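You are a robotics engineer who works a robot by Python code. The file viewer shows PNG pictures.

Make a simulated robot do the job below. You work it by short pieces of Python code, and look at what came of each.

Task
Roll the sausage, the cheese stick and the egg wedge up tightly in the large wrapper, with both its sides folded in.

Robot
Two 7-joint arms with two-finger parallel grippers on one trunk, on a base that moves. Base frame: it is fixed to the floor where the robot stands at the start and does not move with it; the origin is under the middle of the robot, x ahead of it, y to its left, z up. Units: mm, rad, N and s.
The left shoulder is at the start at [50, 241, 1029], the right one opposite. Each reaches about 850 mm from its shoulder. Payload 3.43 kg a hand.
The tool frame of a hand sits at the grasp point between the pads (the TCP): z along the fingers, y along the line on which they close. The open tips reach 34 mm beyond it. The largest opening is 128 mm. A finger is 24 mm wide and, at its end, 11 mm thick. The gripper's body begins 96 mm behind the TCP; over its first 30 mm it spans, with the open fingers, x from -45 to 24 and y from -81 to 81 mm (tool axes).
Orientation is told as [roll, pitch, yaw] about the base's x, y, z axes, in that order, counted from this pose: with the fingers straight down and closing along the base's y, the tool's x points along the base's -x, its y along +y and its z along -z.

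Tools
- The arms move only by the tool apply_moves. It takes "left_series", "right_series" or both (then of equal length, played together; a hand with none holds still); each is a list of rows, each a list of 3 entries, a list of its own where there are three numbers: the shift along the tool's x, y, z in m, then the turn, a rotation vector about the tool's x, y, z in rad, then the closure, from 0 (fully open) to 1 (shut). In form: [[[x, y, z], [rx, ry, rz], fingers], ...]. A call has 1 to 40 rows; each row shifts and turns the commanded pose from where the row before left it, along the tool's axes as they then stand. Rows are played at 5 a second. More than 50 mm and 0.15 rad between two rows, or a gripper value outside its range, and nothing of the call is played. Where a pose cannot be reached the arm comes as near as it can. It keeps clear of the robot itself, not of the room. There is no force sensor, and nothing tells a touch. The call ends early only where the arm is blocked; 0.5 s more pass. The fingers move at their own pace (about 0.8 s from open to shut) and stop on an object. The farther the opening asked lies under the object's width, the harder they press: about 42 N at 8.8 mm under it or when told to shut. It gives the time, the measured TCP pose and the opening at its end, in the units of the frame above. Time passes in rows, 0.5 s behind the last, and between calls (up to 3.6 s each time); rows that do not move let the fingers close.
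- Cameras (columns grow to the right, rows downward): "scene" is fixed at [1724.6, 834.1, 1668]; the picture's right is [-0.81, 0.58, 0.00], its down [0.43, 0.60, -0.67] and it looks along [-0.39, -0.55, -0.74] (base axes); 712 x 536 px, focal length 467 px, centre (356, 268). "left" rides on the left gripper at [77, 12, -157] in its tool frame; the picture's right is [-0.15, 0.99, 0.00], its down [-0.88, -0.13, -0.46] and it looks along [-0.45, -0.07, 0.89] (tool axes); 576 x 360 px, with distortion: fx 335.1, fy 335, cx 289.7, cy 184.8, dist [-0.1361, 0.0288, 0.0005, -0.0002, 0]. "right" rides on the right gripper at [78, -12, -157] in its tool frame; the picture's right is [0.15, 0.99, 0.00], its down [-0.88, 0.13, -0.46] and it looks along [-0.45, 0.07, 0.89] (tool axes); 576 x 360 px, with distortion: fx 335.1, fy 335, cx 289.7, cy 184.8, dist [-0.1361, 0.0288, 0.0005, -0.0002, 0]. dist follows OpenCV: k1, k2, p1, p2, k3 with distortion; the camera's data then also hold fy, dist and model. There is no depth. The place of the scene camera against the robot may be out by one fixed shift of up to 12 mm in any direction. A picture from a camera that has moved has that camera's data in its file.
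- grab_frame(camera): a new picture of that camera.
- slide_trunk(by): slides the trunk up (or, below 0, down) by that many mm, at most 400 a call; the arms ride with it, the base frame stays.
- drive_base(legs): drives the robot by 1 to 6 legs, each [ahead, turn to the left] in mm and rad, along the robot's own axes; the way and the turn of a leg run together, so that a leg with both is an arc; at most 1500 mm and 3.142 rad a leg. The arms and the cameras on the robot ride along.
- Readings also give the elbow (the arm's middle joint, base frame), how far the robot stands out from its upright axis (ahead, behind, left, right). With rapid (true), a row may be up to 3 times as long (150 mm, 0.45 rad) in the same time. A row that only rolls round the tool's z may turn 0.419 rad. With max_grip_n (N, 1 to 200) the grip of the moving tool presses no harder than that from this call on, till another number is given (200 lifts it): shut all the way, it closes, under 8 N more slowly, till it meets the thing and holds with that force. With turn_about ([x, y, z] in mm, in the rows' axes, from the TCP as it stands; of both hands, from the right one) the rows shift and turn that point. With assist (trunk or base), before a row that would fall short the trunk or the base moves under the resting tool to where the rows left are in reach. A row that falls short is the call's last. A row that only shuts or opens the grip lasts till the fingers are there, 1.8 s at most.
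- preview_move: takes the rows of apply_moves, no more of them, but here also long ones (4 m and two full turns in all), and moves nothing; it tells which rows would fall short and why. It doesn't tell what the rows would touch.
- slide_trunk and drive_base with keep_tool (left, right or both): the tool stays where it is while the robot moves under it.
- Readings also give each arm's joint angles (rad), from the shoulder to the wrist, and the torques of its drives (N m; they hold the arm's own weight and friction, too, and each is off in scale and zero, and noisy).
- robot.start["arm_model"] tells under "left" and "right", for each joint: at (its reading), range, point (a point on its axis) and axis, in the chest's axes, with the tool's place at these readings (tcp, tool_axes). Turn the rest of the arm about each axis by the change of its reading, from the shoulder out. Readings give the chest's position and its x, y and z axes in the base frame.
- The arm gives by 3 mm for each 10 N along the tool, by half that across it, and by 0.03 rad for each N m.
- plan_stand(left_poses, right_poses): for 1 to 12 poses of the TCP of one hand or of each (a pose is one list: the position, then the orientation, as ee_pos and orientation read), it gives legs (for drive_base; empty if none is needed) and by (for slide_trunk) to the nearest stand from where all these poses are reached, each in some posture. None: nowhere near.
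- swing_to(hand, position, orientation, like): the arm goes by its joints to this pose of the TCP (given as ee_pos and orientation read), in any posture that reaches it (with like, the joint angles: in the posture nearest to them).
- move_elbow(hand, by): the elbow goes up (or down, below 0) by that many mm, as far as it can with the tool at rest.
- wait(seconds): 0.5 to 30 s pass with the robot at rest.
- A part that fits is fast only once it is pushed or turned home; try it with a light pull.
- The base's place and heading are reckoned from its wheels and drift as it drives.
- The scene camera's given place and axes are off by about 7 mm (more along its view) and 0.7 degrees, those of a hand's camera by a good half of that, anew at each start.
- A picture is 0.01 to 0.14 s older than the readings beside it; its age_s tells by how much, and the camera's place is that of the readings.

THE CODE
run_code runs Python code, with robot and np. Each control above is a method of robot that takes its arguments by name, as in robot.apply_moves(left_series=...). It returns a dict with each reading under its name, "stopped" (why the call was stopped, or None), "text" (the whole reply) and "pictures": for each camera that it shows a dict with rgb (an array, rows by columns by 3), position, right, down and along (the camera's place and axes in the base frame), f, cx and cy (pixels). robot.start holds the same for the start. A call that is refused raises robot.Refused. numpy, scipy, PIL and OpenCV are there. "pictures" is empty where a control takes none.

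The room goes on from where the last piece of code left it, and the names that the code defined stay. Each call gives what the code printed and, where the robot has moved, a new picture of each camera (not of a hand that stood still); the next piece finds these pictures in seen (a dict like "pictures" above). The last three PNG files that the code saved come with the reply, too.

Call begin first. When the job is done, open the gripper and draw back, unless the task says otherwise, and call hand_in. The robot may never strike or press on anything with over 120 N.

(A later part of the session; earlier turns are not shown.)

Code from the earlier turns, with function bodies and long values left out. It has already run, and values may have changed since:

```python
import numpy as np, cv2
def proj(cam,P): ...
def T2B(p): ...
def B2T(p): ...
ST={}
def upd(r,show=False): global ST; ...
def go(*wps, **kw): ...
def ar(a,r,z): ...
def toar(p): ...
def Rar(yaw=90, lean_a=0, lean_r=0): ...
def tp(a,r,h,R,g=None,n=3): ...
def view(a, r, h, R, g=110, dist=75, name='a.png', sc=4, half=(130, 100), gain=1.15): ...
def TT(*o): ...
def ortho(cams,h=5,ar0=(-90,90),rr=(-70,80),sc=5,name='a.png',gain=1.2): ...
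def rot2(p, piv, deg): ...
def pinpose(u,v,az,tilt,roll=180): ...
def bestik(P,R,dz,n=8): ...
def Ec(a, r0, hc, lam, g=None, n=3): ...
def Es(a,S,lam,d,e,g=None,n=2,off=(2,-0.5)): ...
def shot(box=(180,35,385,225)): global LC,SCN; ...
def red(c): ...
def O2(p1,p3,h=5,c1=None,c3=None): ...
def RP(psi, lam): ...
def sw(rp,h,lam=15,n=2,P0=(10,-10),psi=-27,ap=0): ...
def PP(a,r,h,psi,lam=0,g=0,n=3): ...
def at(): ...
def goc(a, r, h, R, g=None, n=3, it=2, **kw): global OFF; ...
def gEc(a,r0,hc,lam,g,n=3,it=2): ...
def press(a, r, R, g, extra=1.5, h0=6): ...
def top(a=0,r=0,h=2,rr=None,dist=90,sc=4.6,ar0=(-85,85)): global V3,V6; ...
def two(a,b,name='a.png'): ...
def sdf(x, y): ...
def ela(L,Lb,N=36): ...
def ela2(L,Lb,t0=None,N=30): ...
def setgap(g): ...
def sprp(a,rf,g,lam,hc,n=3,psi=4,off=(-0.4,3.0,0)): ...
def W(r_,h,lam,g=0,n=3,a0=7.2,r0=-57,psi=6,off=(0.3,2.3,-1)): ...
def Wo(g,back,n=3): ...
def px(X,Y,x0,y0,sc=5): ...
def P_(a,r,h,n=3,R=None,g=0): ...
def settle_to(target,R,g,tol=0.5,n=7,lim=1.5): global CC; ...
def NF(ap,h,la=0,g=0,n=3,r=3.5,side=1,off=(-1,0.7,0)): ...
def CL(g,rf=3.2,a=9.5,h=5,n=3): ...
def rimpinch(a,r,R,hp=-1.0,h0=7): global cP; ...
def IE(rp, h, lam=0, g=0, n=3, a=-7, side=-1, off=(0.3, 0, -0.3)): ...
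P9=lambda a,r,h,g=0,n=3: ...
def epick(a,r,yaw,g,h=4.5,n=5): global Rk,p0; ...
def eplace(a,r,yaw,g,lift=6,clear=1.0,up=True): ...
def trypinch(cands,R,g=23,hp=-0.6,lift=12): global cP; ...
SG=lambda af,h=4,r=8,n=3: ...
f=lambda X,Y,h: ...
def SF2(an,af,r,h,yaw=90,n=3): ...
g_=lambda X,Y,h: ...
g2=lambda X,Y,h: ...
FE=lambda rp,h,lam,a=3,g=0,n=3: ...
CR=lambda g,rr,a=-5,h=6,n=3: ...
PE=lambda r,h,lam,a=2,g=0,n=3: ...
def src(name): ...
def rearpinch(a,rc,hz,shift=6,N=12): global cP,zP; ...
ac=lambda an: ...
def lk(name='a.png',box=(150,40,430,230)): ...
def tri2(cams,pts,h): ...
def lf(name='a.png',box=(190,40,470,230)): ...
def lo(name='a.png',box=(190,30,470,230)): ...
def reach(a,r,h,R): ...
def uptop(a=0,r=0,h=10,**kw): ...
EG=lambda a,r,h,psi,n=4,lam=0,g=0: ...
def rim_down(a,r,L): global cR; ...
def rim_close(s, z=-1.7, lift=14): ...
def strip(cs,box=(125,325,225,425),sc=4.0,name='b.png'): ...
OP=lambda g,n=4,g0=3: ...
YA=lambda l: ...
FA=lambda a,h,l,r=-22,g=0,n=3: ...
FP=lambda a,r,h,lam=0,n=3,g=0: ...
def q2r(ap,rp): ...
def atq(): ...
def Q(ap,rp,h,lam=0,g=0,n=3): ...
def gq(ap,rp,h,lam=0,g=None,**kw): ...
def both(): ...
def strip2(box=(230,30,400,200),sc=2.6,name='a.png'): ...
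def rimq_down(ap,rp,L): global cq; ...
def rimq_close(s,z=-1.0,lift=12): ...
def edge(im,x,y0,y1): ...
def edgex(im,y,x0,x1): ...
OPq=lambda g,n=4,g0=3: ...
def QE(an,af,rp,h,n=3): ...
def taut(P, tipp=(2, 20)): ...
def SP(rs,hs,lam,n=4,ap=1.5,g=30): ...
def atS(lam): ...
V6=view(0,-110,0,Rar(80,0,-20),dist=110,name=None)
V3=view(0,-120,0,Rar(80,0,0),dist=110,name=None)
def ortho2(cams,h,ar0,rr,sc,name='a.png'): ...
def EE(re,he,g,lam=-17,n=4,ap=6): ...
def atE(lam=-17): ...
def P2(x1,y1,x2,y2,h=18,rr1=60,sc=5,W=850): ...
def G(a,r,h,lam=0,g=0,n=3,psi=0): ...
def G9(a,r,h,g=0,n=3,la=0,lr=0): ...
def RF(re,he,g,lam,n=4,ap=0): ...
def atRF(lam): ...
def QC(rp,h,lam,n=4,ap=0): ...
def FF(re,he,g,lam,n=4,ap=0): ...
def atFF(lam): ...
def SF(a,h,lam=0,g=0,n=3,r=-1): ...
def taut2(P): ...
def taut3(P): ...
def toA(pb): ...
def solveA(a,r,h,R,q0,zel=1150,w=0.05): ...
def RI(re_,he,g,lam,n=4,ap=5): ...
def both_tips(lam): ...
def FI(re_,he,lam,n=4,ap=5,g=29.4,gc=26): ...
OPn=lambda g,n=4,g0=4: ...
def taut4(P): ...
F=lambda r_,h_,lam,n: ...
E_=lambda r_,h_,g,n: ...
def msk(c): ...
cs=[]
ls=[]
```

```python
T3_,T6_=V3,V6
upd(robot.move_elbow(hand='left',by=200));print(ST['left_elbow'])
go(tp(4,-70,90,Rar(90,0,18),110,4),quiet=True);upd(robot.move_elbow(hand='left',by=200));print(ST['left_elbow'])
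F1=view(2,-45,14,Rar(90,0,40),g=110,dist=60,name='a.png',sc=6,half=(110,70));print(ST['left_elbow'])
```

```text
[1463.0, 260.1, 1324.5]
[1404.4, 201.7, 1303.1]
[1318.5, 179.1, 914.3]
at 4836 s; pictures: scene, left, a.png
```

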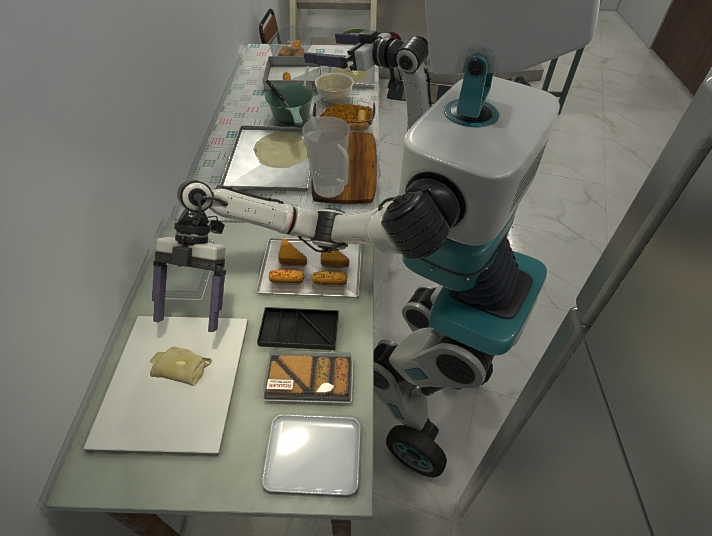

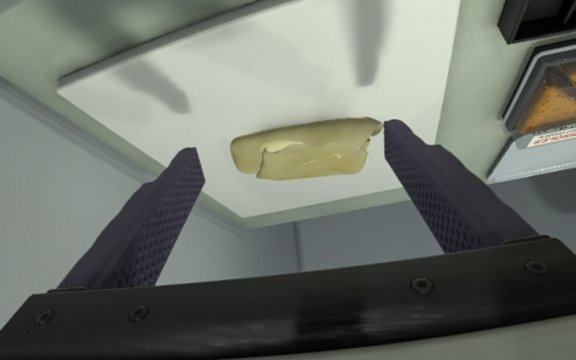

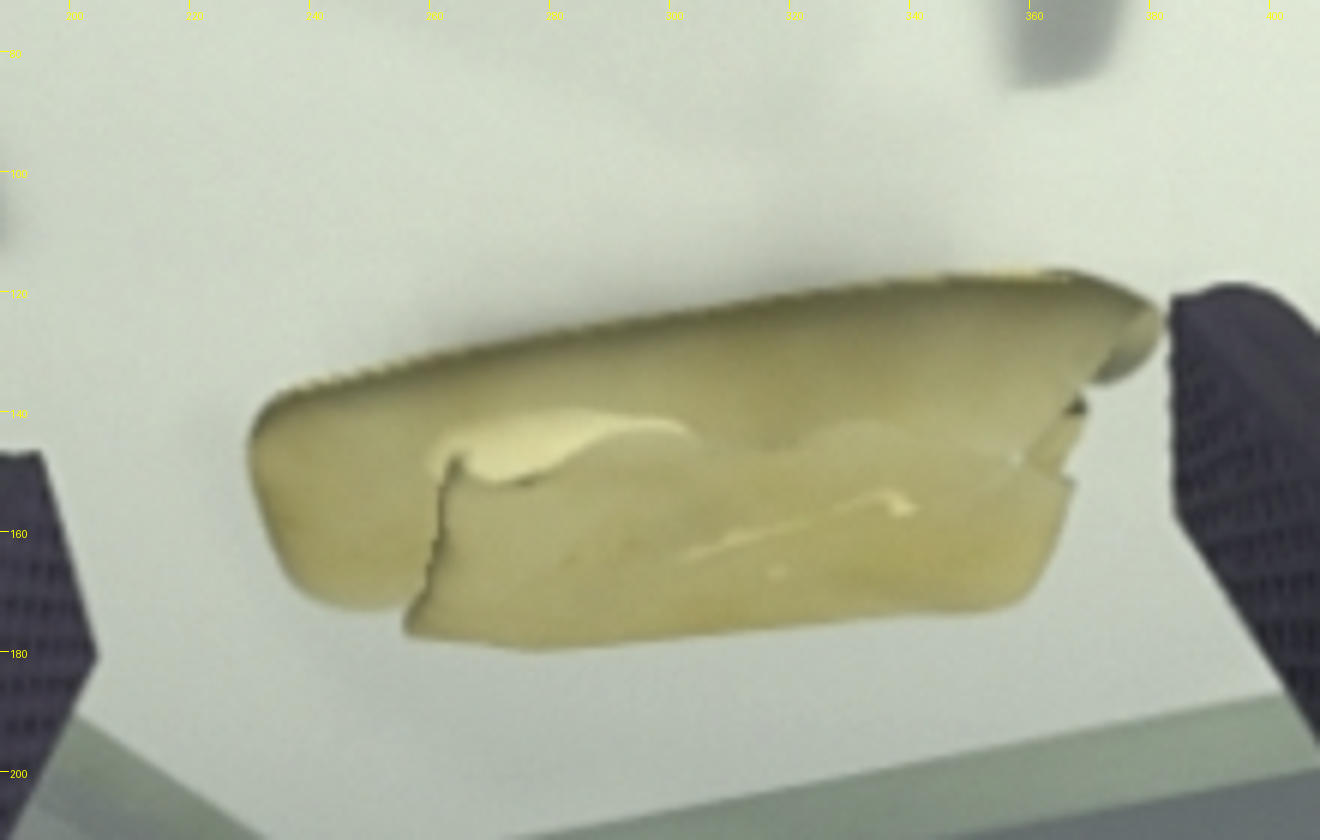

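```python
go(tp(4,-70,110,Rar(90,0,10),110,6),quiet=True,astep=0.14);upd(robot.move_elbow(hand='left',by=200));print(ST['left_elbow'])
print(src('tri2'));print(src('ortho'));print(src('top'))
```

```text
[1380.9, 147.3, 1235.2]
('code412', "def tri2(cams,pts,h):\n    A=np.zeros((3,3));b=np.zeros(3)\n    for c,p in zip(cams,pts):\n        o=toar(B2T(np.array(c['position'])));o=np.array(o,float);o[2]-=793.2\n        d=np.array([p[0],p[1],h])-o;d/=np.linalg.norm(d);M=np.eye(3)-np.outer(d,d);A+=M;b+=M@o\n    return np.round(np.linalg.solve(A,b),1)\n")
('code122', "def ortho(cams,h=5,ar0=(-90,90),rr=(-70,80),sc=5,name='a.png',gain=1.2):\n    A,R_=np.meshgrid(np.arange(ar0[0],ar0[1],1/sc),np.arange(rr[1],rr[0],-1/sc))\n    t=np.radians(AZ);Pt=np.stack([WC[0]+A*np.cos(t)-R_*np.sin(t),WC[1]+A*np.sin(t)+R_*np.cos(t),0*A+793.2+h],-1).reshape(-1,3)\n    Pb=Pt@RT.T;out=[]\n    for c in cams:\n        uv=proj(c,Pb).astype(np.float32).reshape(*A.shape,2)\n        im=cv2.remap(np.clip(c['rgb']*gain,0,255).astype(np.uint8),uv[...,0],uv[...,1],cv2.INTER_CUBIC)\n        I=Image.fromarray(im);d=ImageDraw.Draw(I)\n        for a in range(-80,81,20):\n            for r in range(-140,141,20):\n                x=(a-ar0[0])*sc;y=(rr[1]-r)*sc;d.line([(x-3,y),(x+3,y)],fill='blue');d.line([(x,y-3),(x,y+3)],fill='blue')\n                if a==-80: d.text((2,y),str(r),fill='red')\n            d.text(((a-ar0[0])*sc,2),str(a),fill='red')\n        out.append(I)\n    W=sum(i.width for i in out);I=Image.new('RGB',(W,out[0].height));x=0\n    for i in out: I.paste(i,(x,0));x+=i.width\n    I.save(name)\n")
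('code205', 'def top(a=0,r=0,h=2,rr=None,dist=90,sc=4.6,ar0=(-85,85)):\n    global V3,V6\n    V6=view(a,r+10,10,Rar(90,0,-24),dist=dist,name=None)\n    V3=view(a,r,10,Rar(90,0,0),dist=dist,name=None)\n    ortho([V3,V6],rr=rr or (r-110,r+110),ar0=ar0,sc=sc,h=h)\n')
at 4839 s; pictures: scene, left
```

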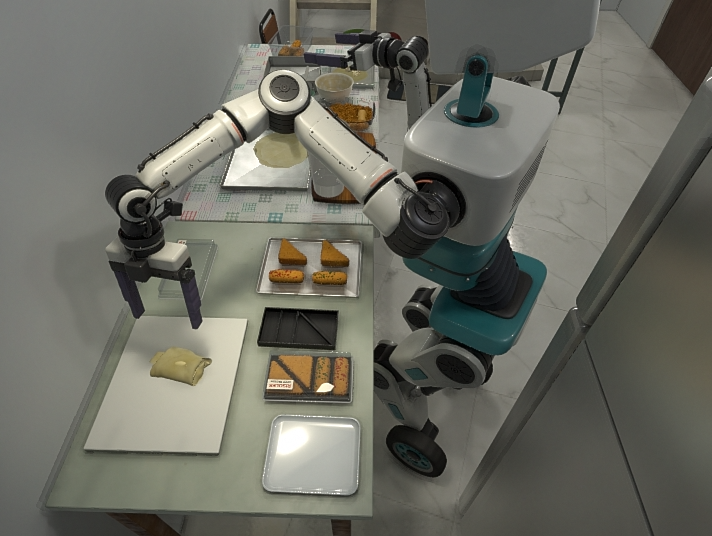

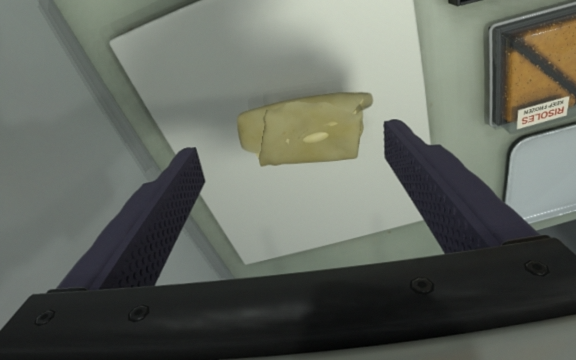

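```python
ortho([T3_,T6_,F1],h=24,rr=(-80,20),ar0=(-60,65),sc=5)
```

```text
at 4839 s; pictures: a.png
```

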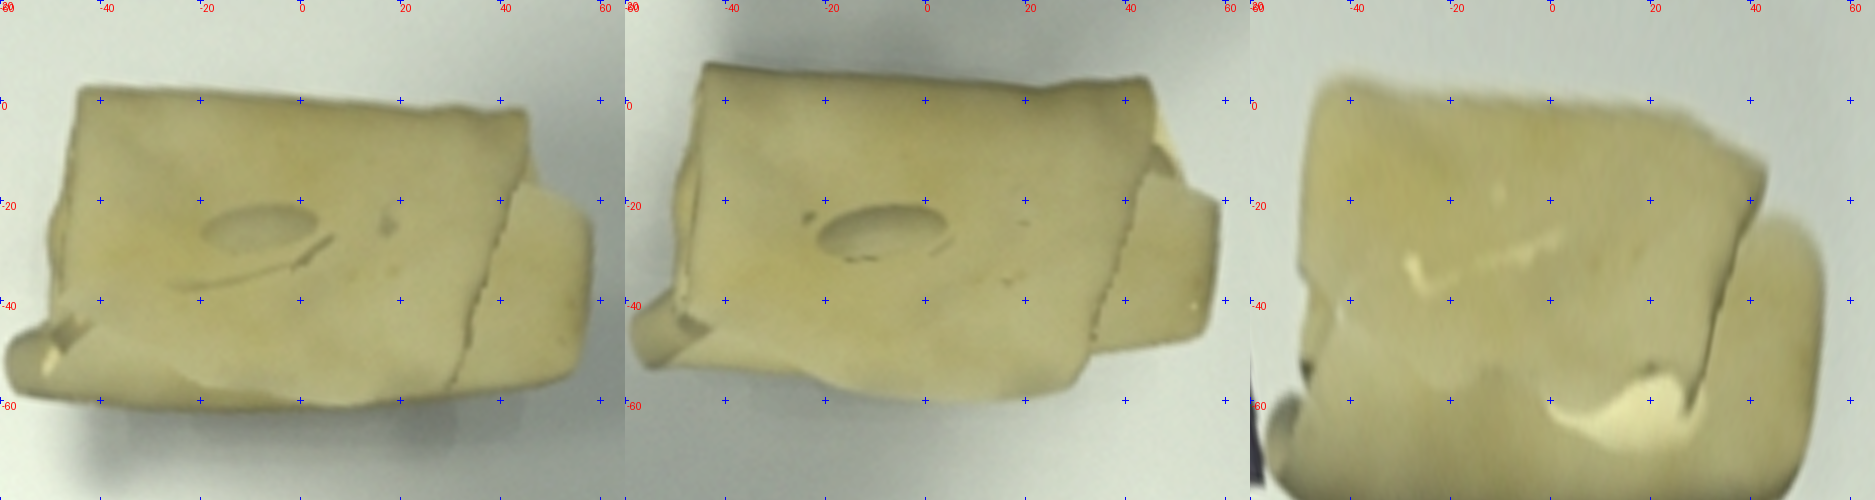

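```python
O=np.array([0.,0.]);PSI=0
go(tp(10,-45,100,RP(0,5),90,8),quiet=True,astep=0.14);print(ST['left_elbow'])
upd(robot.move_elbow(hand='left',by=200));print(ST['left_elbow'])
l=np.radians(20);gq(14,-74+45*np.cos(l),40+45*np.sin(l),20,90,n=5,it=1)
gq(14,-74+45*np.cos(l),14+45*np.sin(l),20,90,n=4,it=2);print(atE(20),ST['left_elbow'])
cs=[];ls=[]
go(EE(-58,15,90,20,4,14),quiet=True);print(atE(20));both()
go(EE(-53,21,90,20,4,14),quiet=True);print(atE(20));both()
go(EE(-45,27,90,20,4,13),quiet=True);print(atE(20));both()
strip(ls,box=(150,50,390,290),sc=2.5,name='a.png');strip(cs,box=(130,310,230,410),name='b.png',sc=5);print(ST['left_elbow'])
```

```text
[1434.1, 191.3, 1279.5]
[1466.9, 246.9, 1314.3]
at [ 14.2 -32.8  56.2] off [5.2 1.1 4.4] gap 90.0
 q [ 14.2 -32.8  56.2]
at [ 13.6 -31.6  29.5] off [4.1 2.5 2.9] gap 90.0
 q [ 13.6 -31.6  29.5]
[ 13.6 -73.9  14.1  90. ] [1412.7, 155.2, 1230.4]
[ 15.6 -57.6  15.4  90. ]
[ 14.2 -52.7  20.6  90. ]
[ 12.8 -45.8  27.1  90. ]
[1425.4, 157.7, 1221.0]
at 4850 s; pictures: scene, left, a.png, b.png
```

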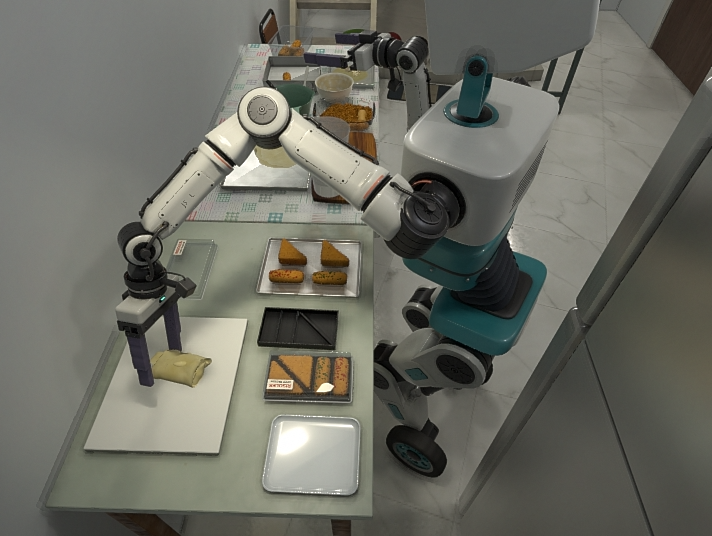

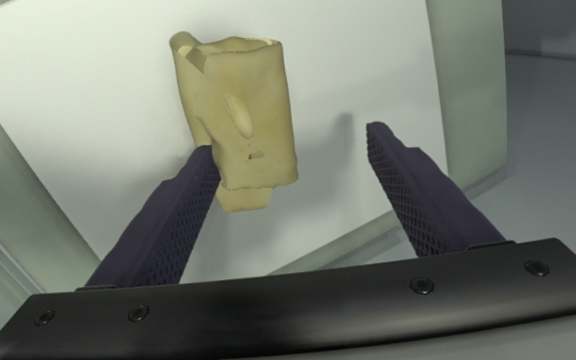

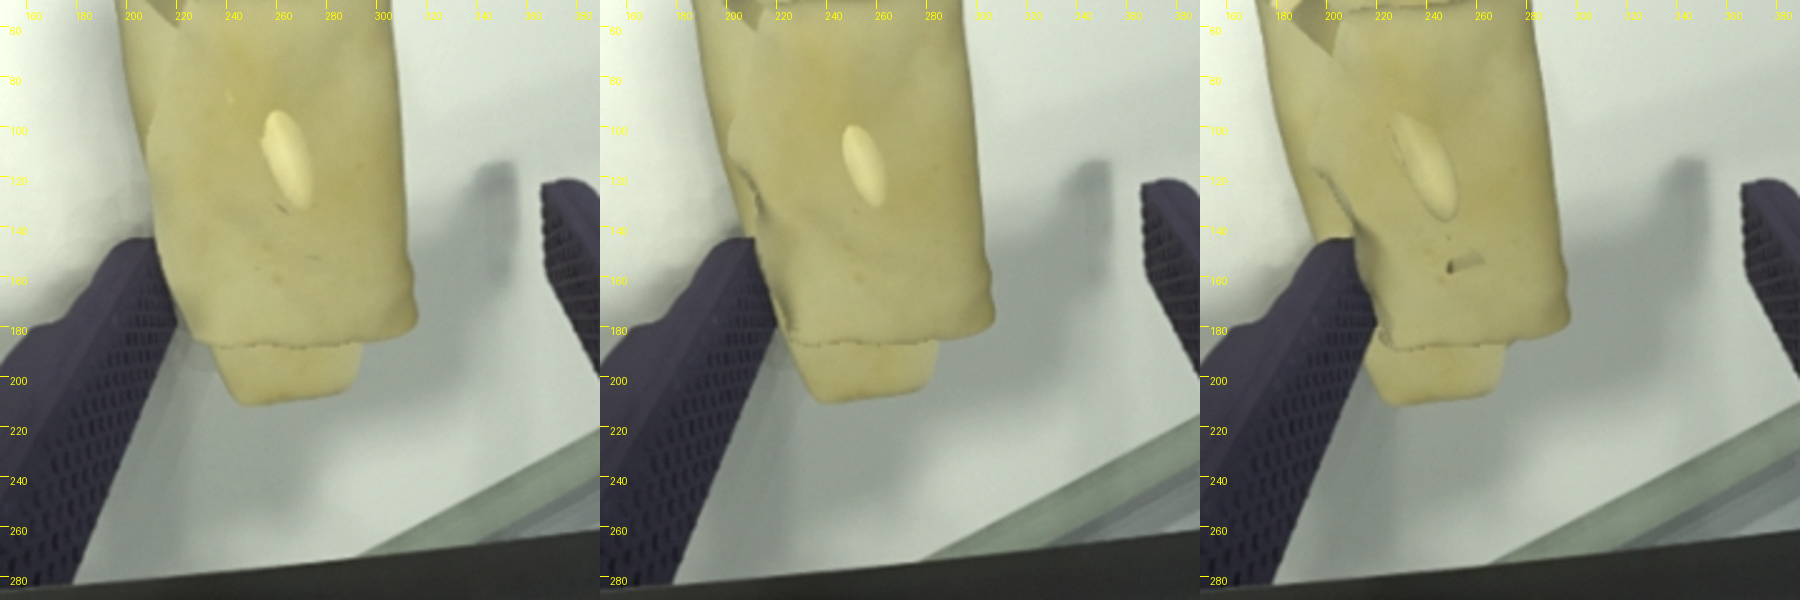

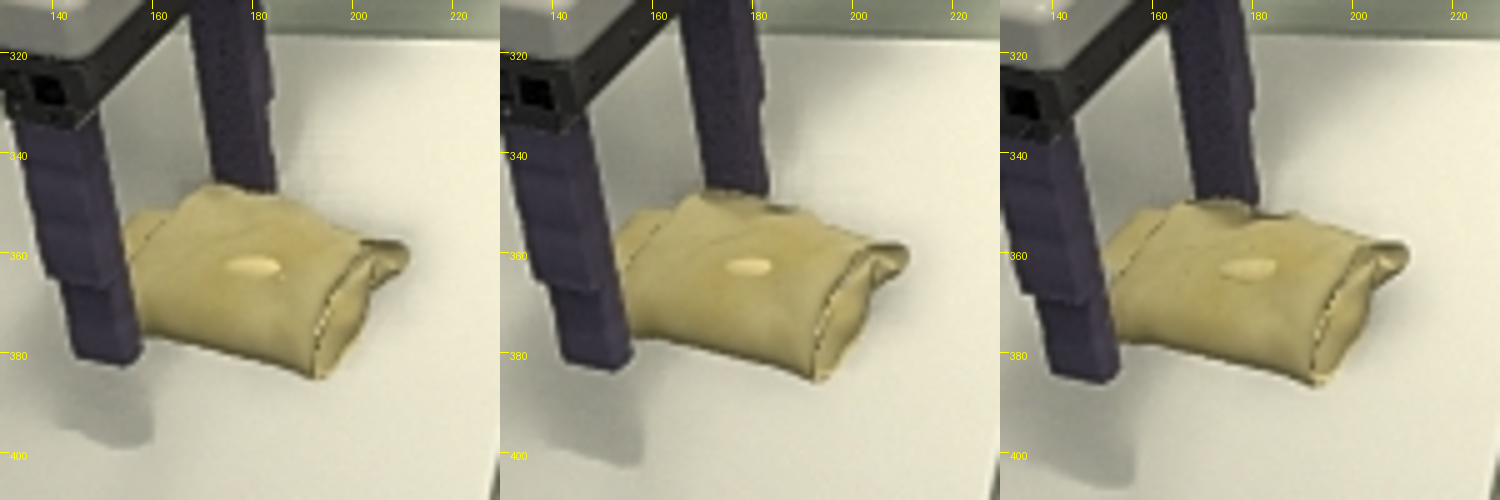

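```python
cs=[];ls=[]
go(EE(-36,30,90,20,4,11),quiet=True);print(atE(20));both()
go(EE(-26,31,90,20,4,8),quiet=True);print(atE(20));both()
go(EE(-14,31,90,20,4,5),quiet=True);print(atE(20));both()
strip(ls,box=(130,50,370,290),sc=2.5,name='a.png');strip(cs,box=(130,310,230,410),name='b.png',sc=5);print(ST['left_elbow'])
```

```text
[ 12.  -36.7  30.3  90. ]
[  7.9 -25.9  29.6  90. ]
[  5.9 -14.6  31.3  90. ]
[1441.2, 169.8, 1228.0]
at 4854 s; pictures: scene, left, a.png, b.png
```

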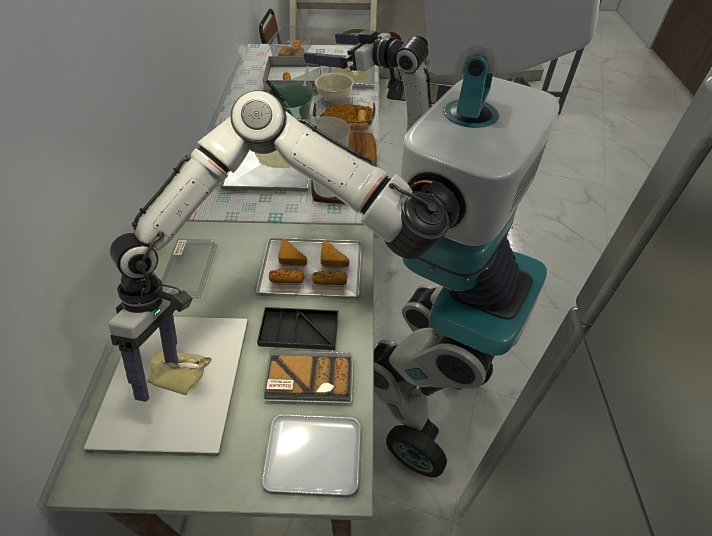

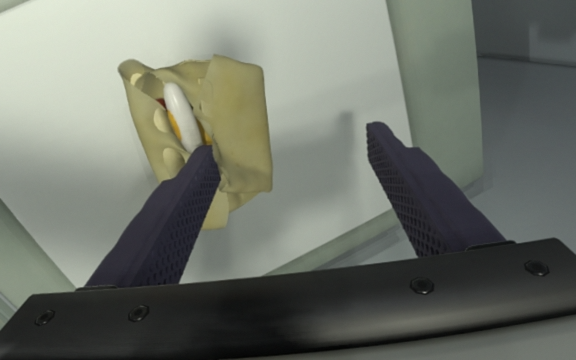

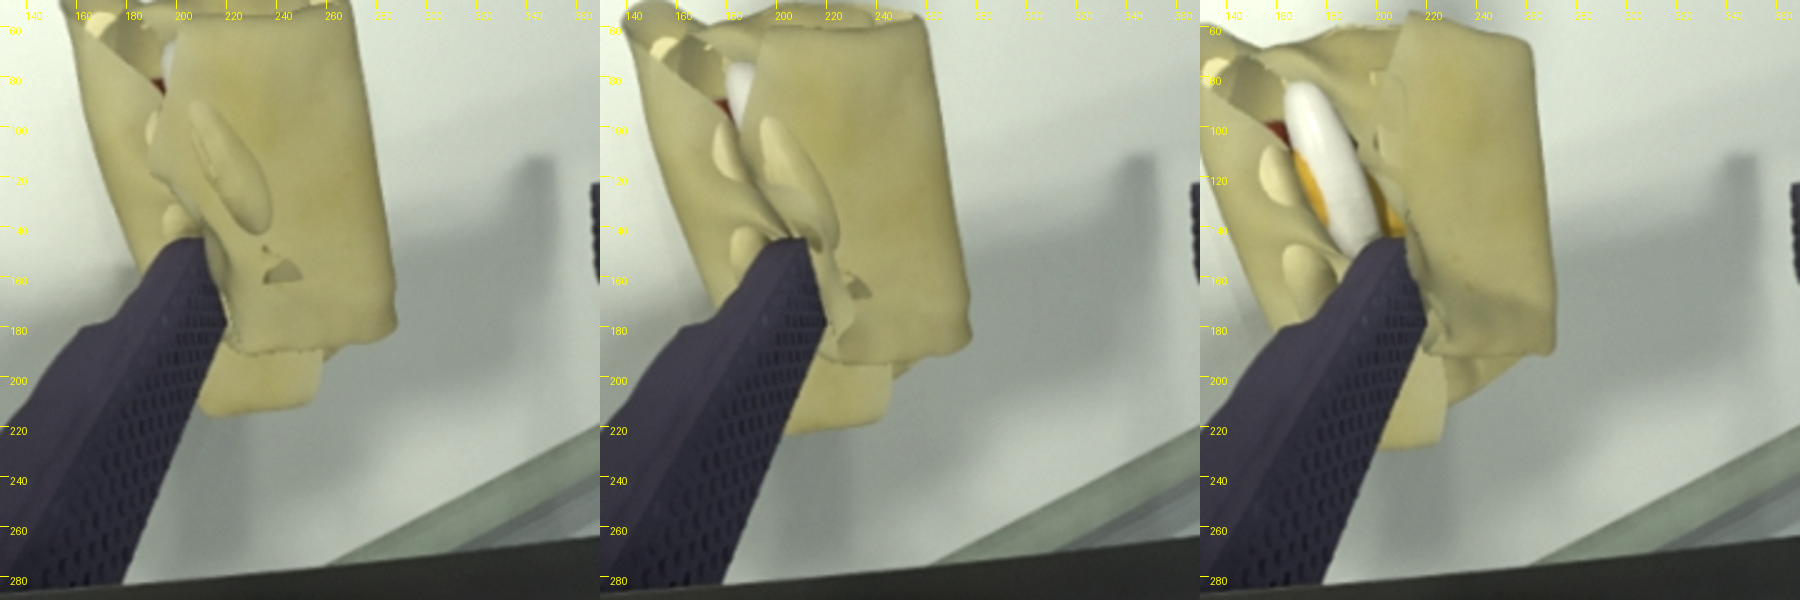

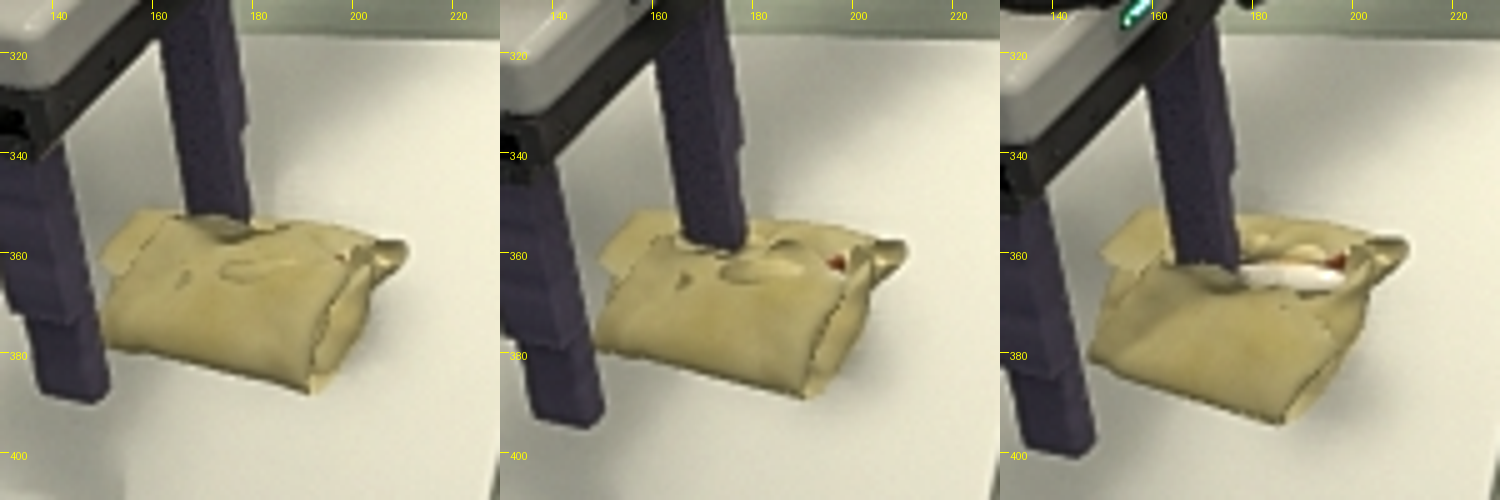

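```python
cs=[];ls=[]
go(EE(2,34,90,18,4,4),quiet=True);print(atE(18));both()
go(EE(20,33,90,14,4,4),quiet=True);print(atE(14));both()
go(EE(38,28,90,10,4,4),quiet=True);print(atE(10));both()
strip(ls,box=(60,50,320,290),sc=2.3,name='a.png');strip(cs,box=(120,320,230,430),name='b.png',sc=5);print(ST['left_elbow'])
```

```text
[ 4.3  2.9 34.3 90. ]
[ 3.6 19.8 32.2 90. ]
[ 4.9 38.3 27.6 90. ]
[1514.9, 225.8, 1226.9]
at 4857 s; pictures: scene, left, a.png, b.png
```

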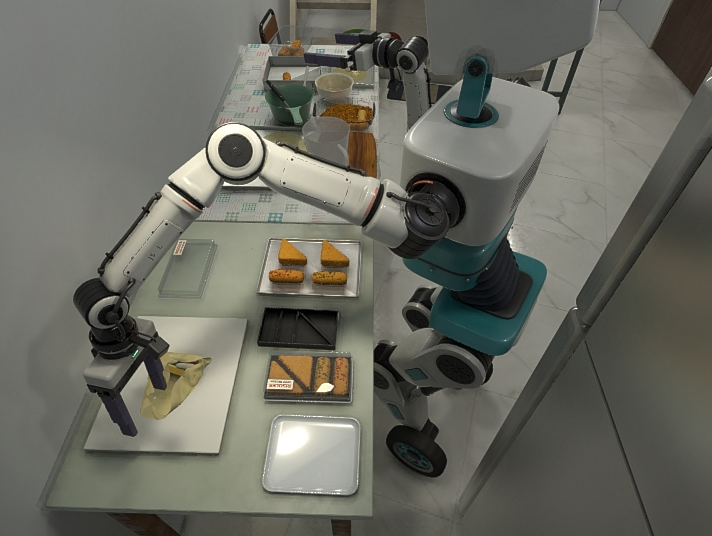

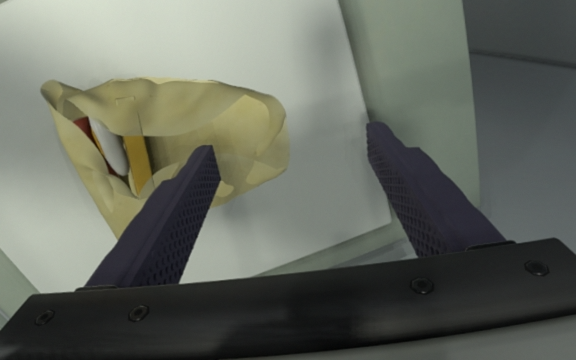

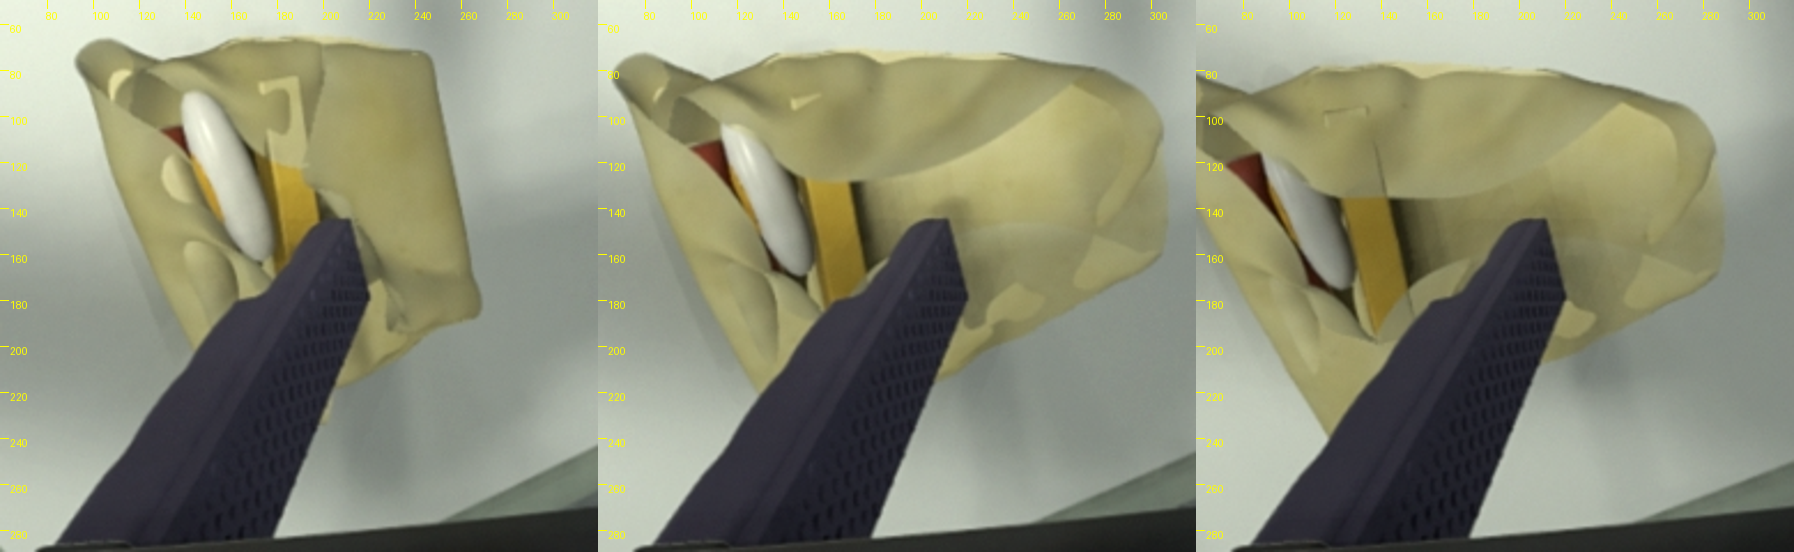

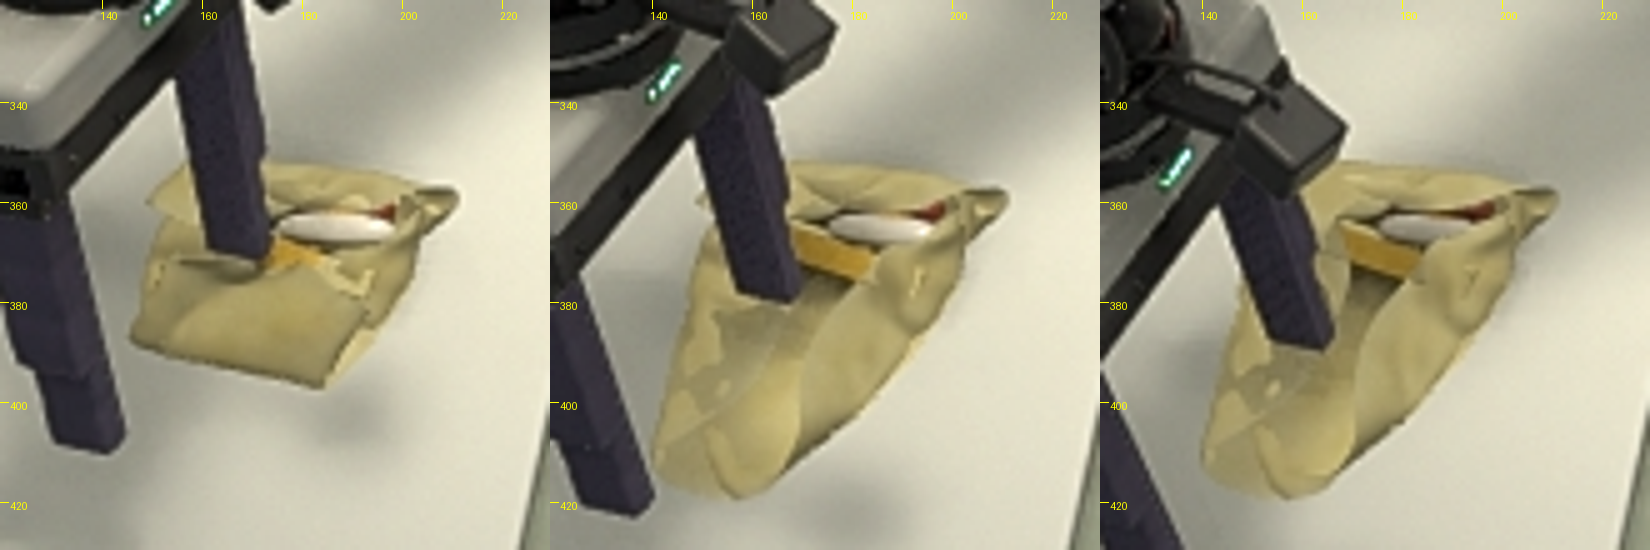

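```python
go(EE(38,60,90,6,4,4),quiet=True)
uptop(2,-10,h=12,rr=(-75,100),ar0=(-85,85),sc=5)
```

```text
at 4865 s; pictures: scene, left, a.png
```

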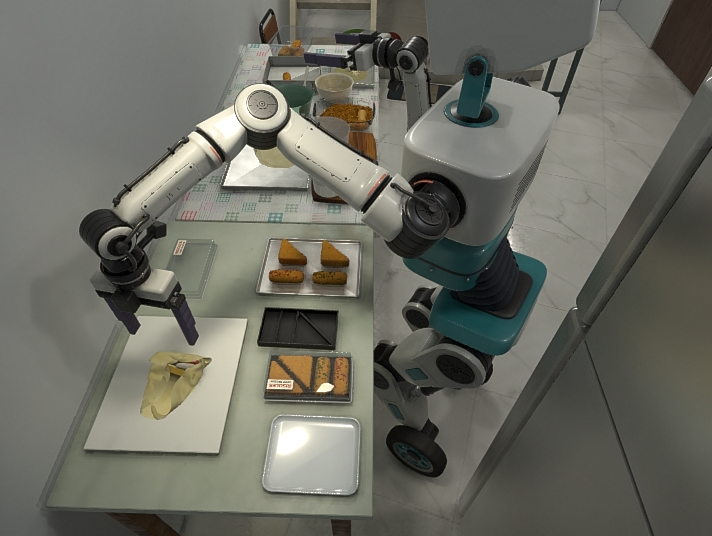

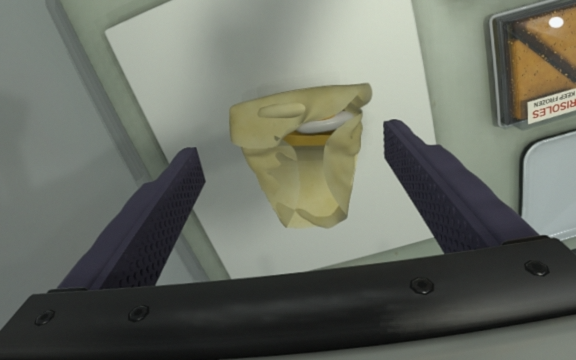

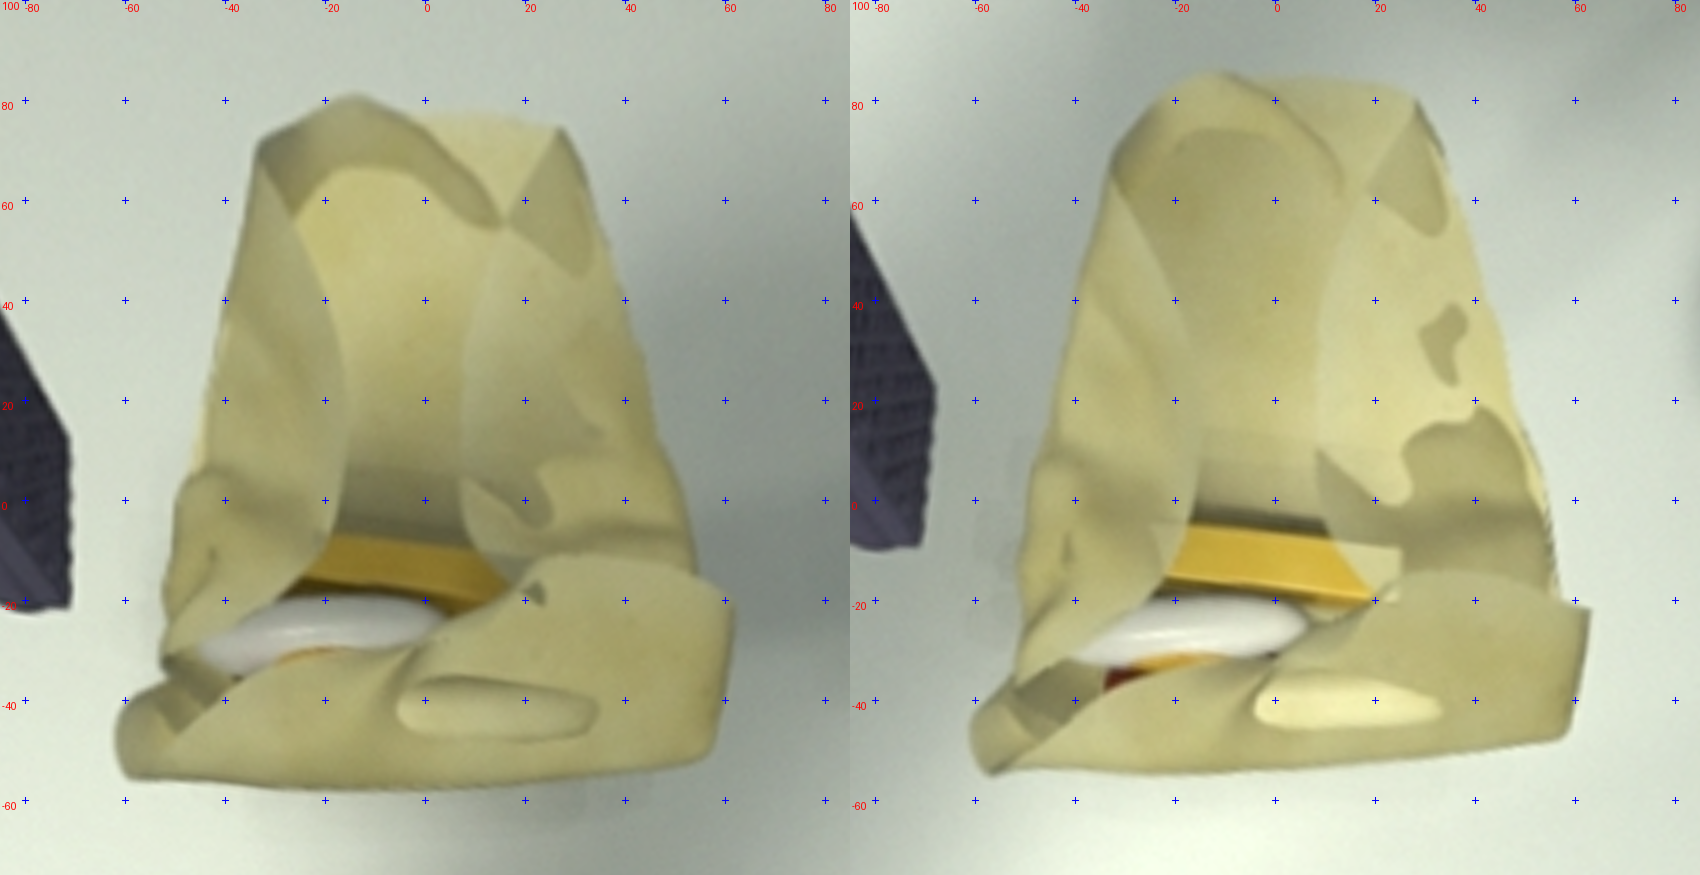

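```python
T3_,T6_=V3,V6
B1=view(2,-28,12,Rar(90,0,-42),g=110,dist=45,name='a.png',sc=6,half=(120,70));print(ST['left_elbow'])
B2=view(2,-28,12,Rar(90,0,-18),g=110,dist=35,name='b.png',sc=6,half=(125,70));print(ST['left_elbow'])
```

```text
[1603.3, 333.2, 1140.1]
[1524.8, 225.3, 1212.2]
at 4867 s; pictures: scene, left, a.png, b.png
```

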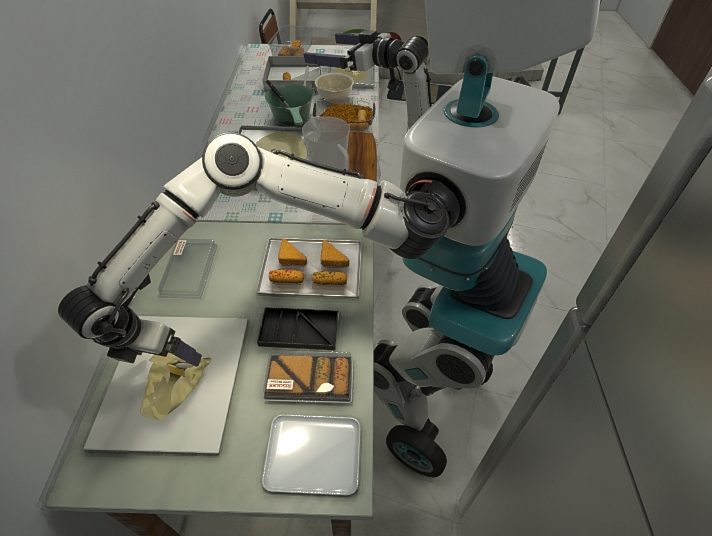

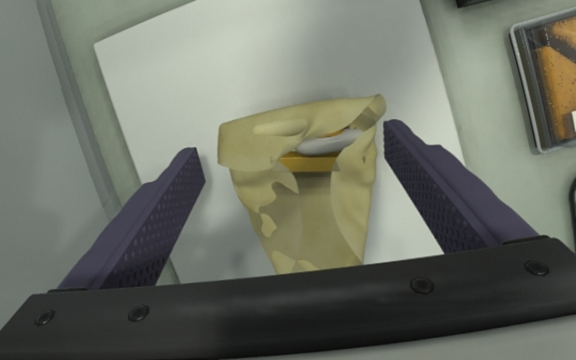

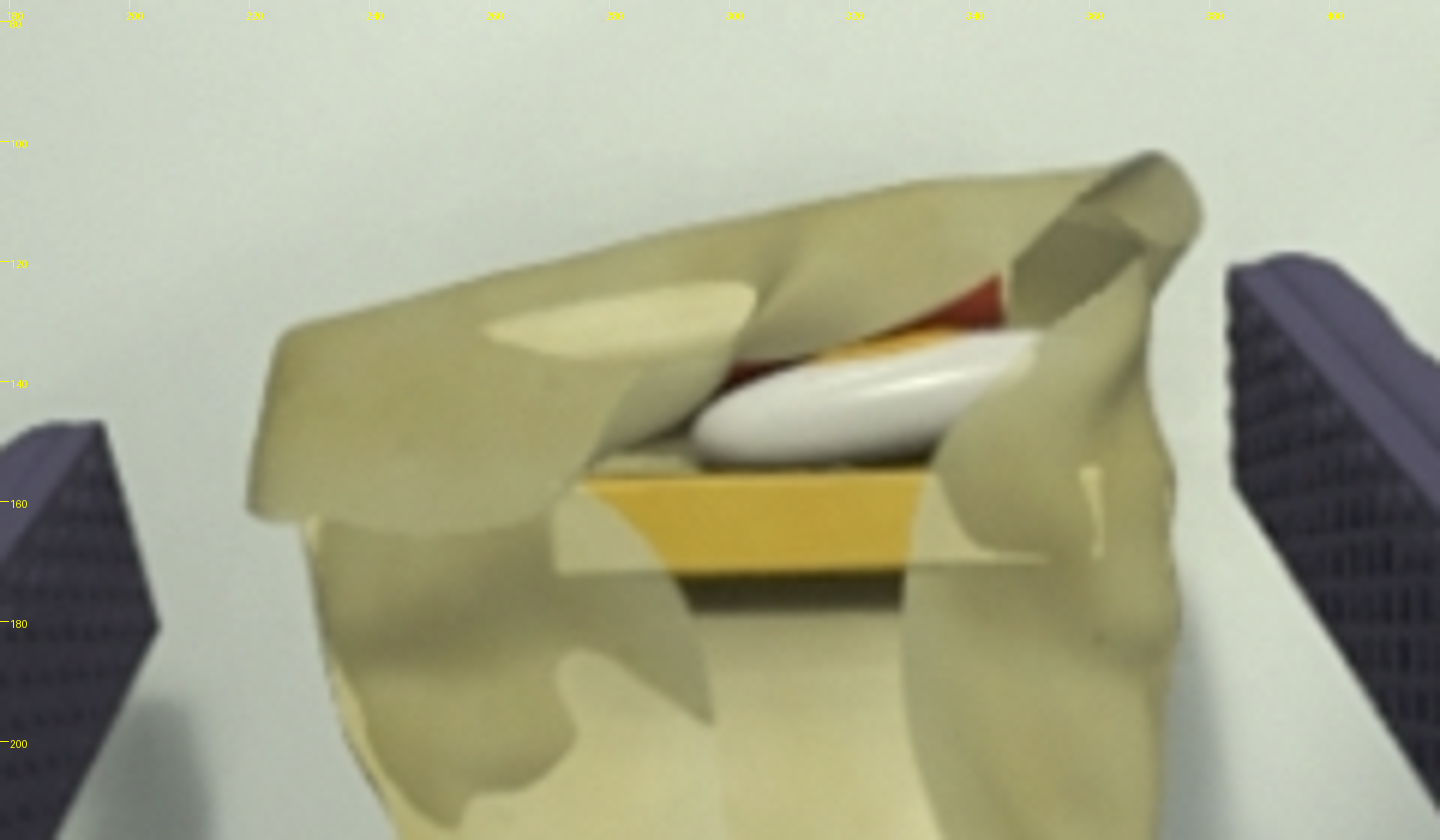

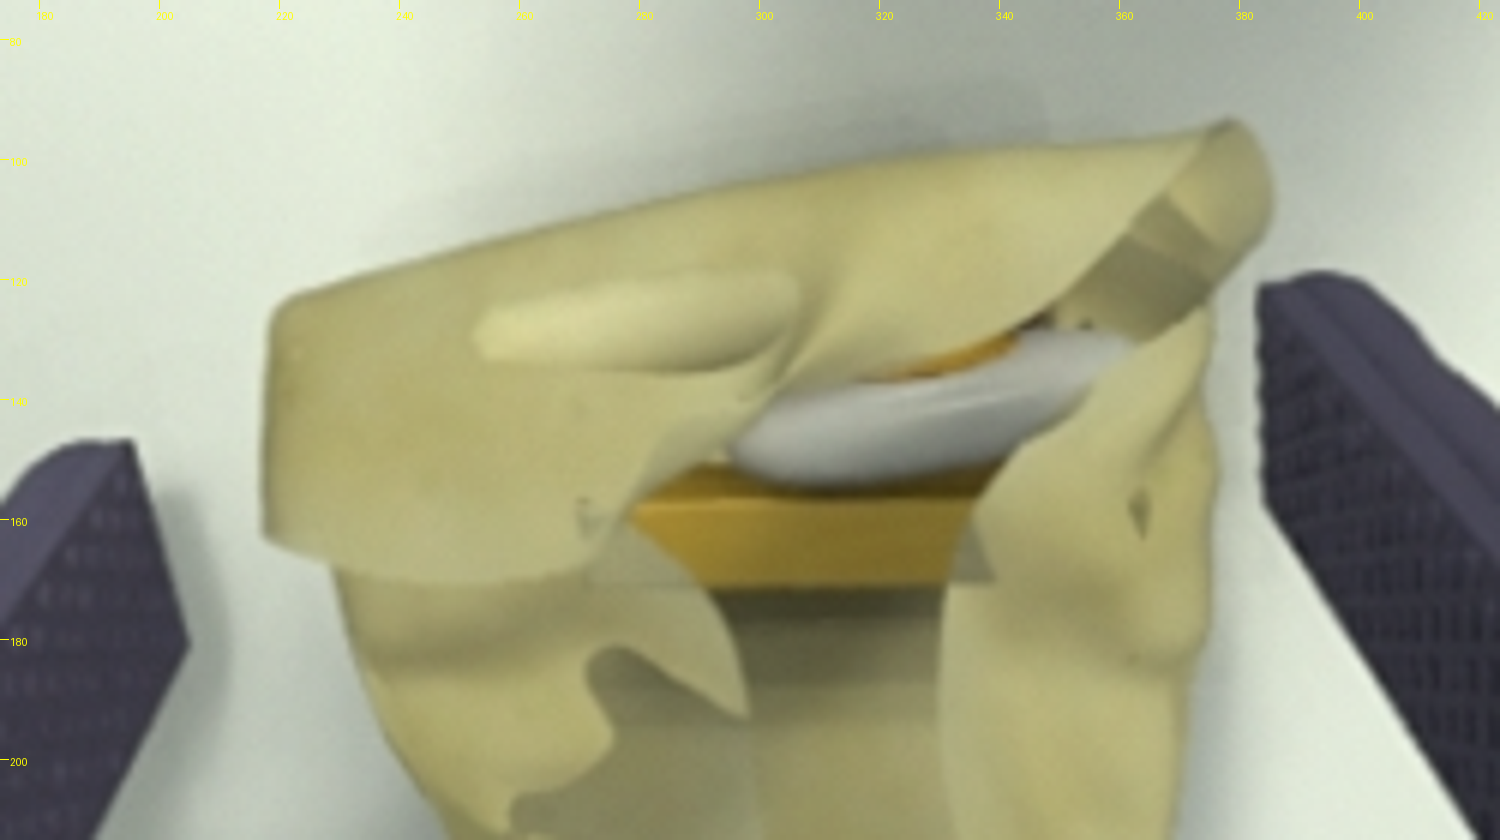

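```python
def triP(cams,pix):
    A=np.zeros((3,3));b=np.zeros(3)
    for c,p in zip(cams,pix):
        o=np.array(toar(B2T(np.array(c['position']))),float);o[2]-=793.2
        # find the ray by search on plane h=12
        from scipy.optimize import least_squares
        f=lambda x:proj(c,[T2B(ar(x[0],x[1],793.2+12))])[0]-np.array(p)
        x=least_squares(f,[0,0]).x
        d=np.array([x[0],x[1],12])-o;d/=np.linalg.norm(d);M=np.eye(3)-np.outer(d,d);A+=M;b+=M@o
    return np.round(np.linalg.solve(A,b),1)
for nm,p in {'far corner':[(219.5,161),(217.5,162.5)],'egg far tip':[(293,148.5),(295.5,148)],'cone top':[(369,101.5),(378,93.5)],'rim x egg':[(299,140),(300,140)]}.items():
    print(nm,triP([B1,B2],p))
for nm,p in {'far corner':[(62,-21.5),(63,-22)],'egg far tip':[(5,-24),(7,-24.5)],'rim apex':[(32,-11),(33,-13.5)],'Crear0':[(0,-9),(0,-7)]}.items(): print(nm,tri2([T3_,T6_],p,12))
ortho([T3_,B2,B1],h=20,rr=(-70,20),ar0=(-65,65),sc=5)
```

```text
far corner [ 61.1 -23.4  19.4]
egg far tip [  5.9 -26.   17.8]
cone top [-54.9 -55.7  18.1]
rim x egg [  1.4 -31.1  19.8]
far corner [ 62.3 -21.8  13. ]
egg far tip [  6.  -24.3  13. ]
rim apex [ 31.9 -12.9  17.2]
Crear0 [ 0.  -7.4  7.7]
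at 4867 s; pictures: a.png
```

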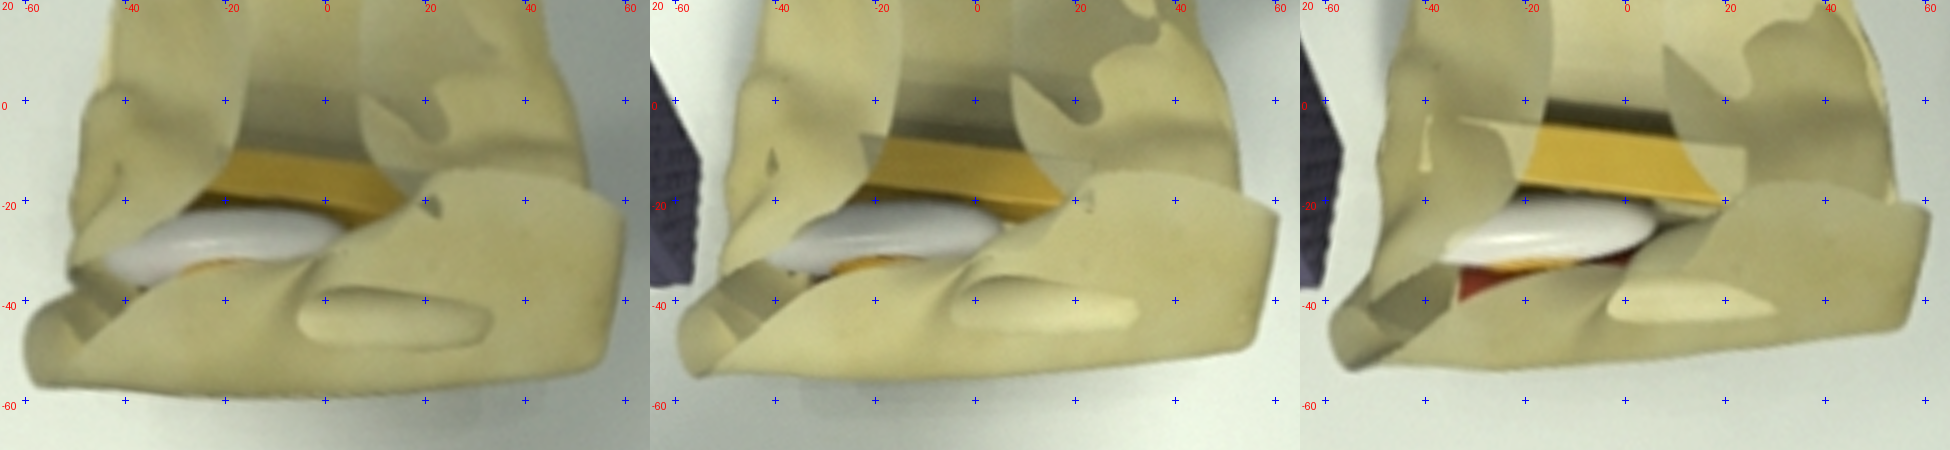

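```python
O=np.array([0.,0.]);PSI=0
go(tp(15,-25,100,Rar(90,0,0),90,5),quiet=True,astep=0.14)
go(tp(15,-25,90,RP(0,-15),80,8),quiet=True,astep=0.14);print(ST['left_elbow'])
L=-35;l=np.radians(L);G_=80
gq(19,2-G_/2*np.cos(l),45-G_/2*np.sin(l),L,G_,n=5,it=1)
gq(19,2-G_/2*np.cos(l),22-G_/2*np.sin(l),L,G_,n=4,it=2);both_tips(L)
cs=[];ls=[]
go(RI(-8,16.5,G_,L,4,19),quiet=True);both_tips(L);both()
go(RI(-20,16.5,G_,L,4,19),quiet=True);both_tips(L);both()
go(RI(-29,19,G_,L,4,19),quiet=True);both_tips(L);both()
strip(ls,box=(220,20,460,240),sc=2.5,name='a.png');strip(cs,box=(130,320,230,420),name='b.png',sc=5)
```

```text
[1521.8, 253.7, 1255.5]
at [ 19.  -31.2  68. ] off [4.1 2.1 2.9] gap 80.0
 q [ 19.  -31.2  68. ]
at [ 19.7 -30.3  45. ] off [4.8 2.6 3. ] gap 80.0
 q [ 19.7 -30.3  45. ]
a 19.7 front [-63.1  67.9] rear [ 2.5 22.1] gap 80.0 elbow z 1173.0
a 18.2 front [-73.9  62.4] rear [-8.3 16.6] gap 80.0 elbow z 1173.2
a 19.3 front [-84.2  61.9] rear [-18.6  16.1] gap 80.0 elbow z 1181.1
a 19.0 front [-93.6  64.5] rear [-28.   18.7] gap 80.0 elbow z 1186.2
at 4878 s; pictures: scene, left, a.png, b.png
```

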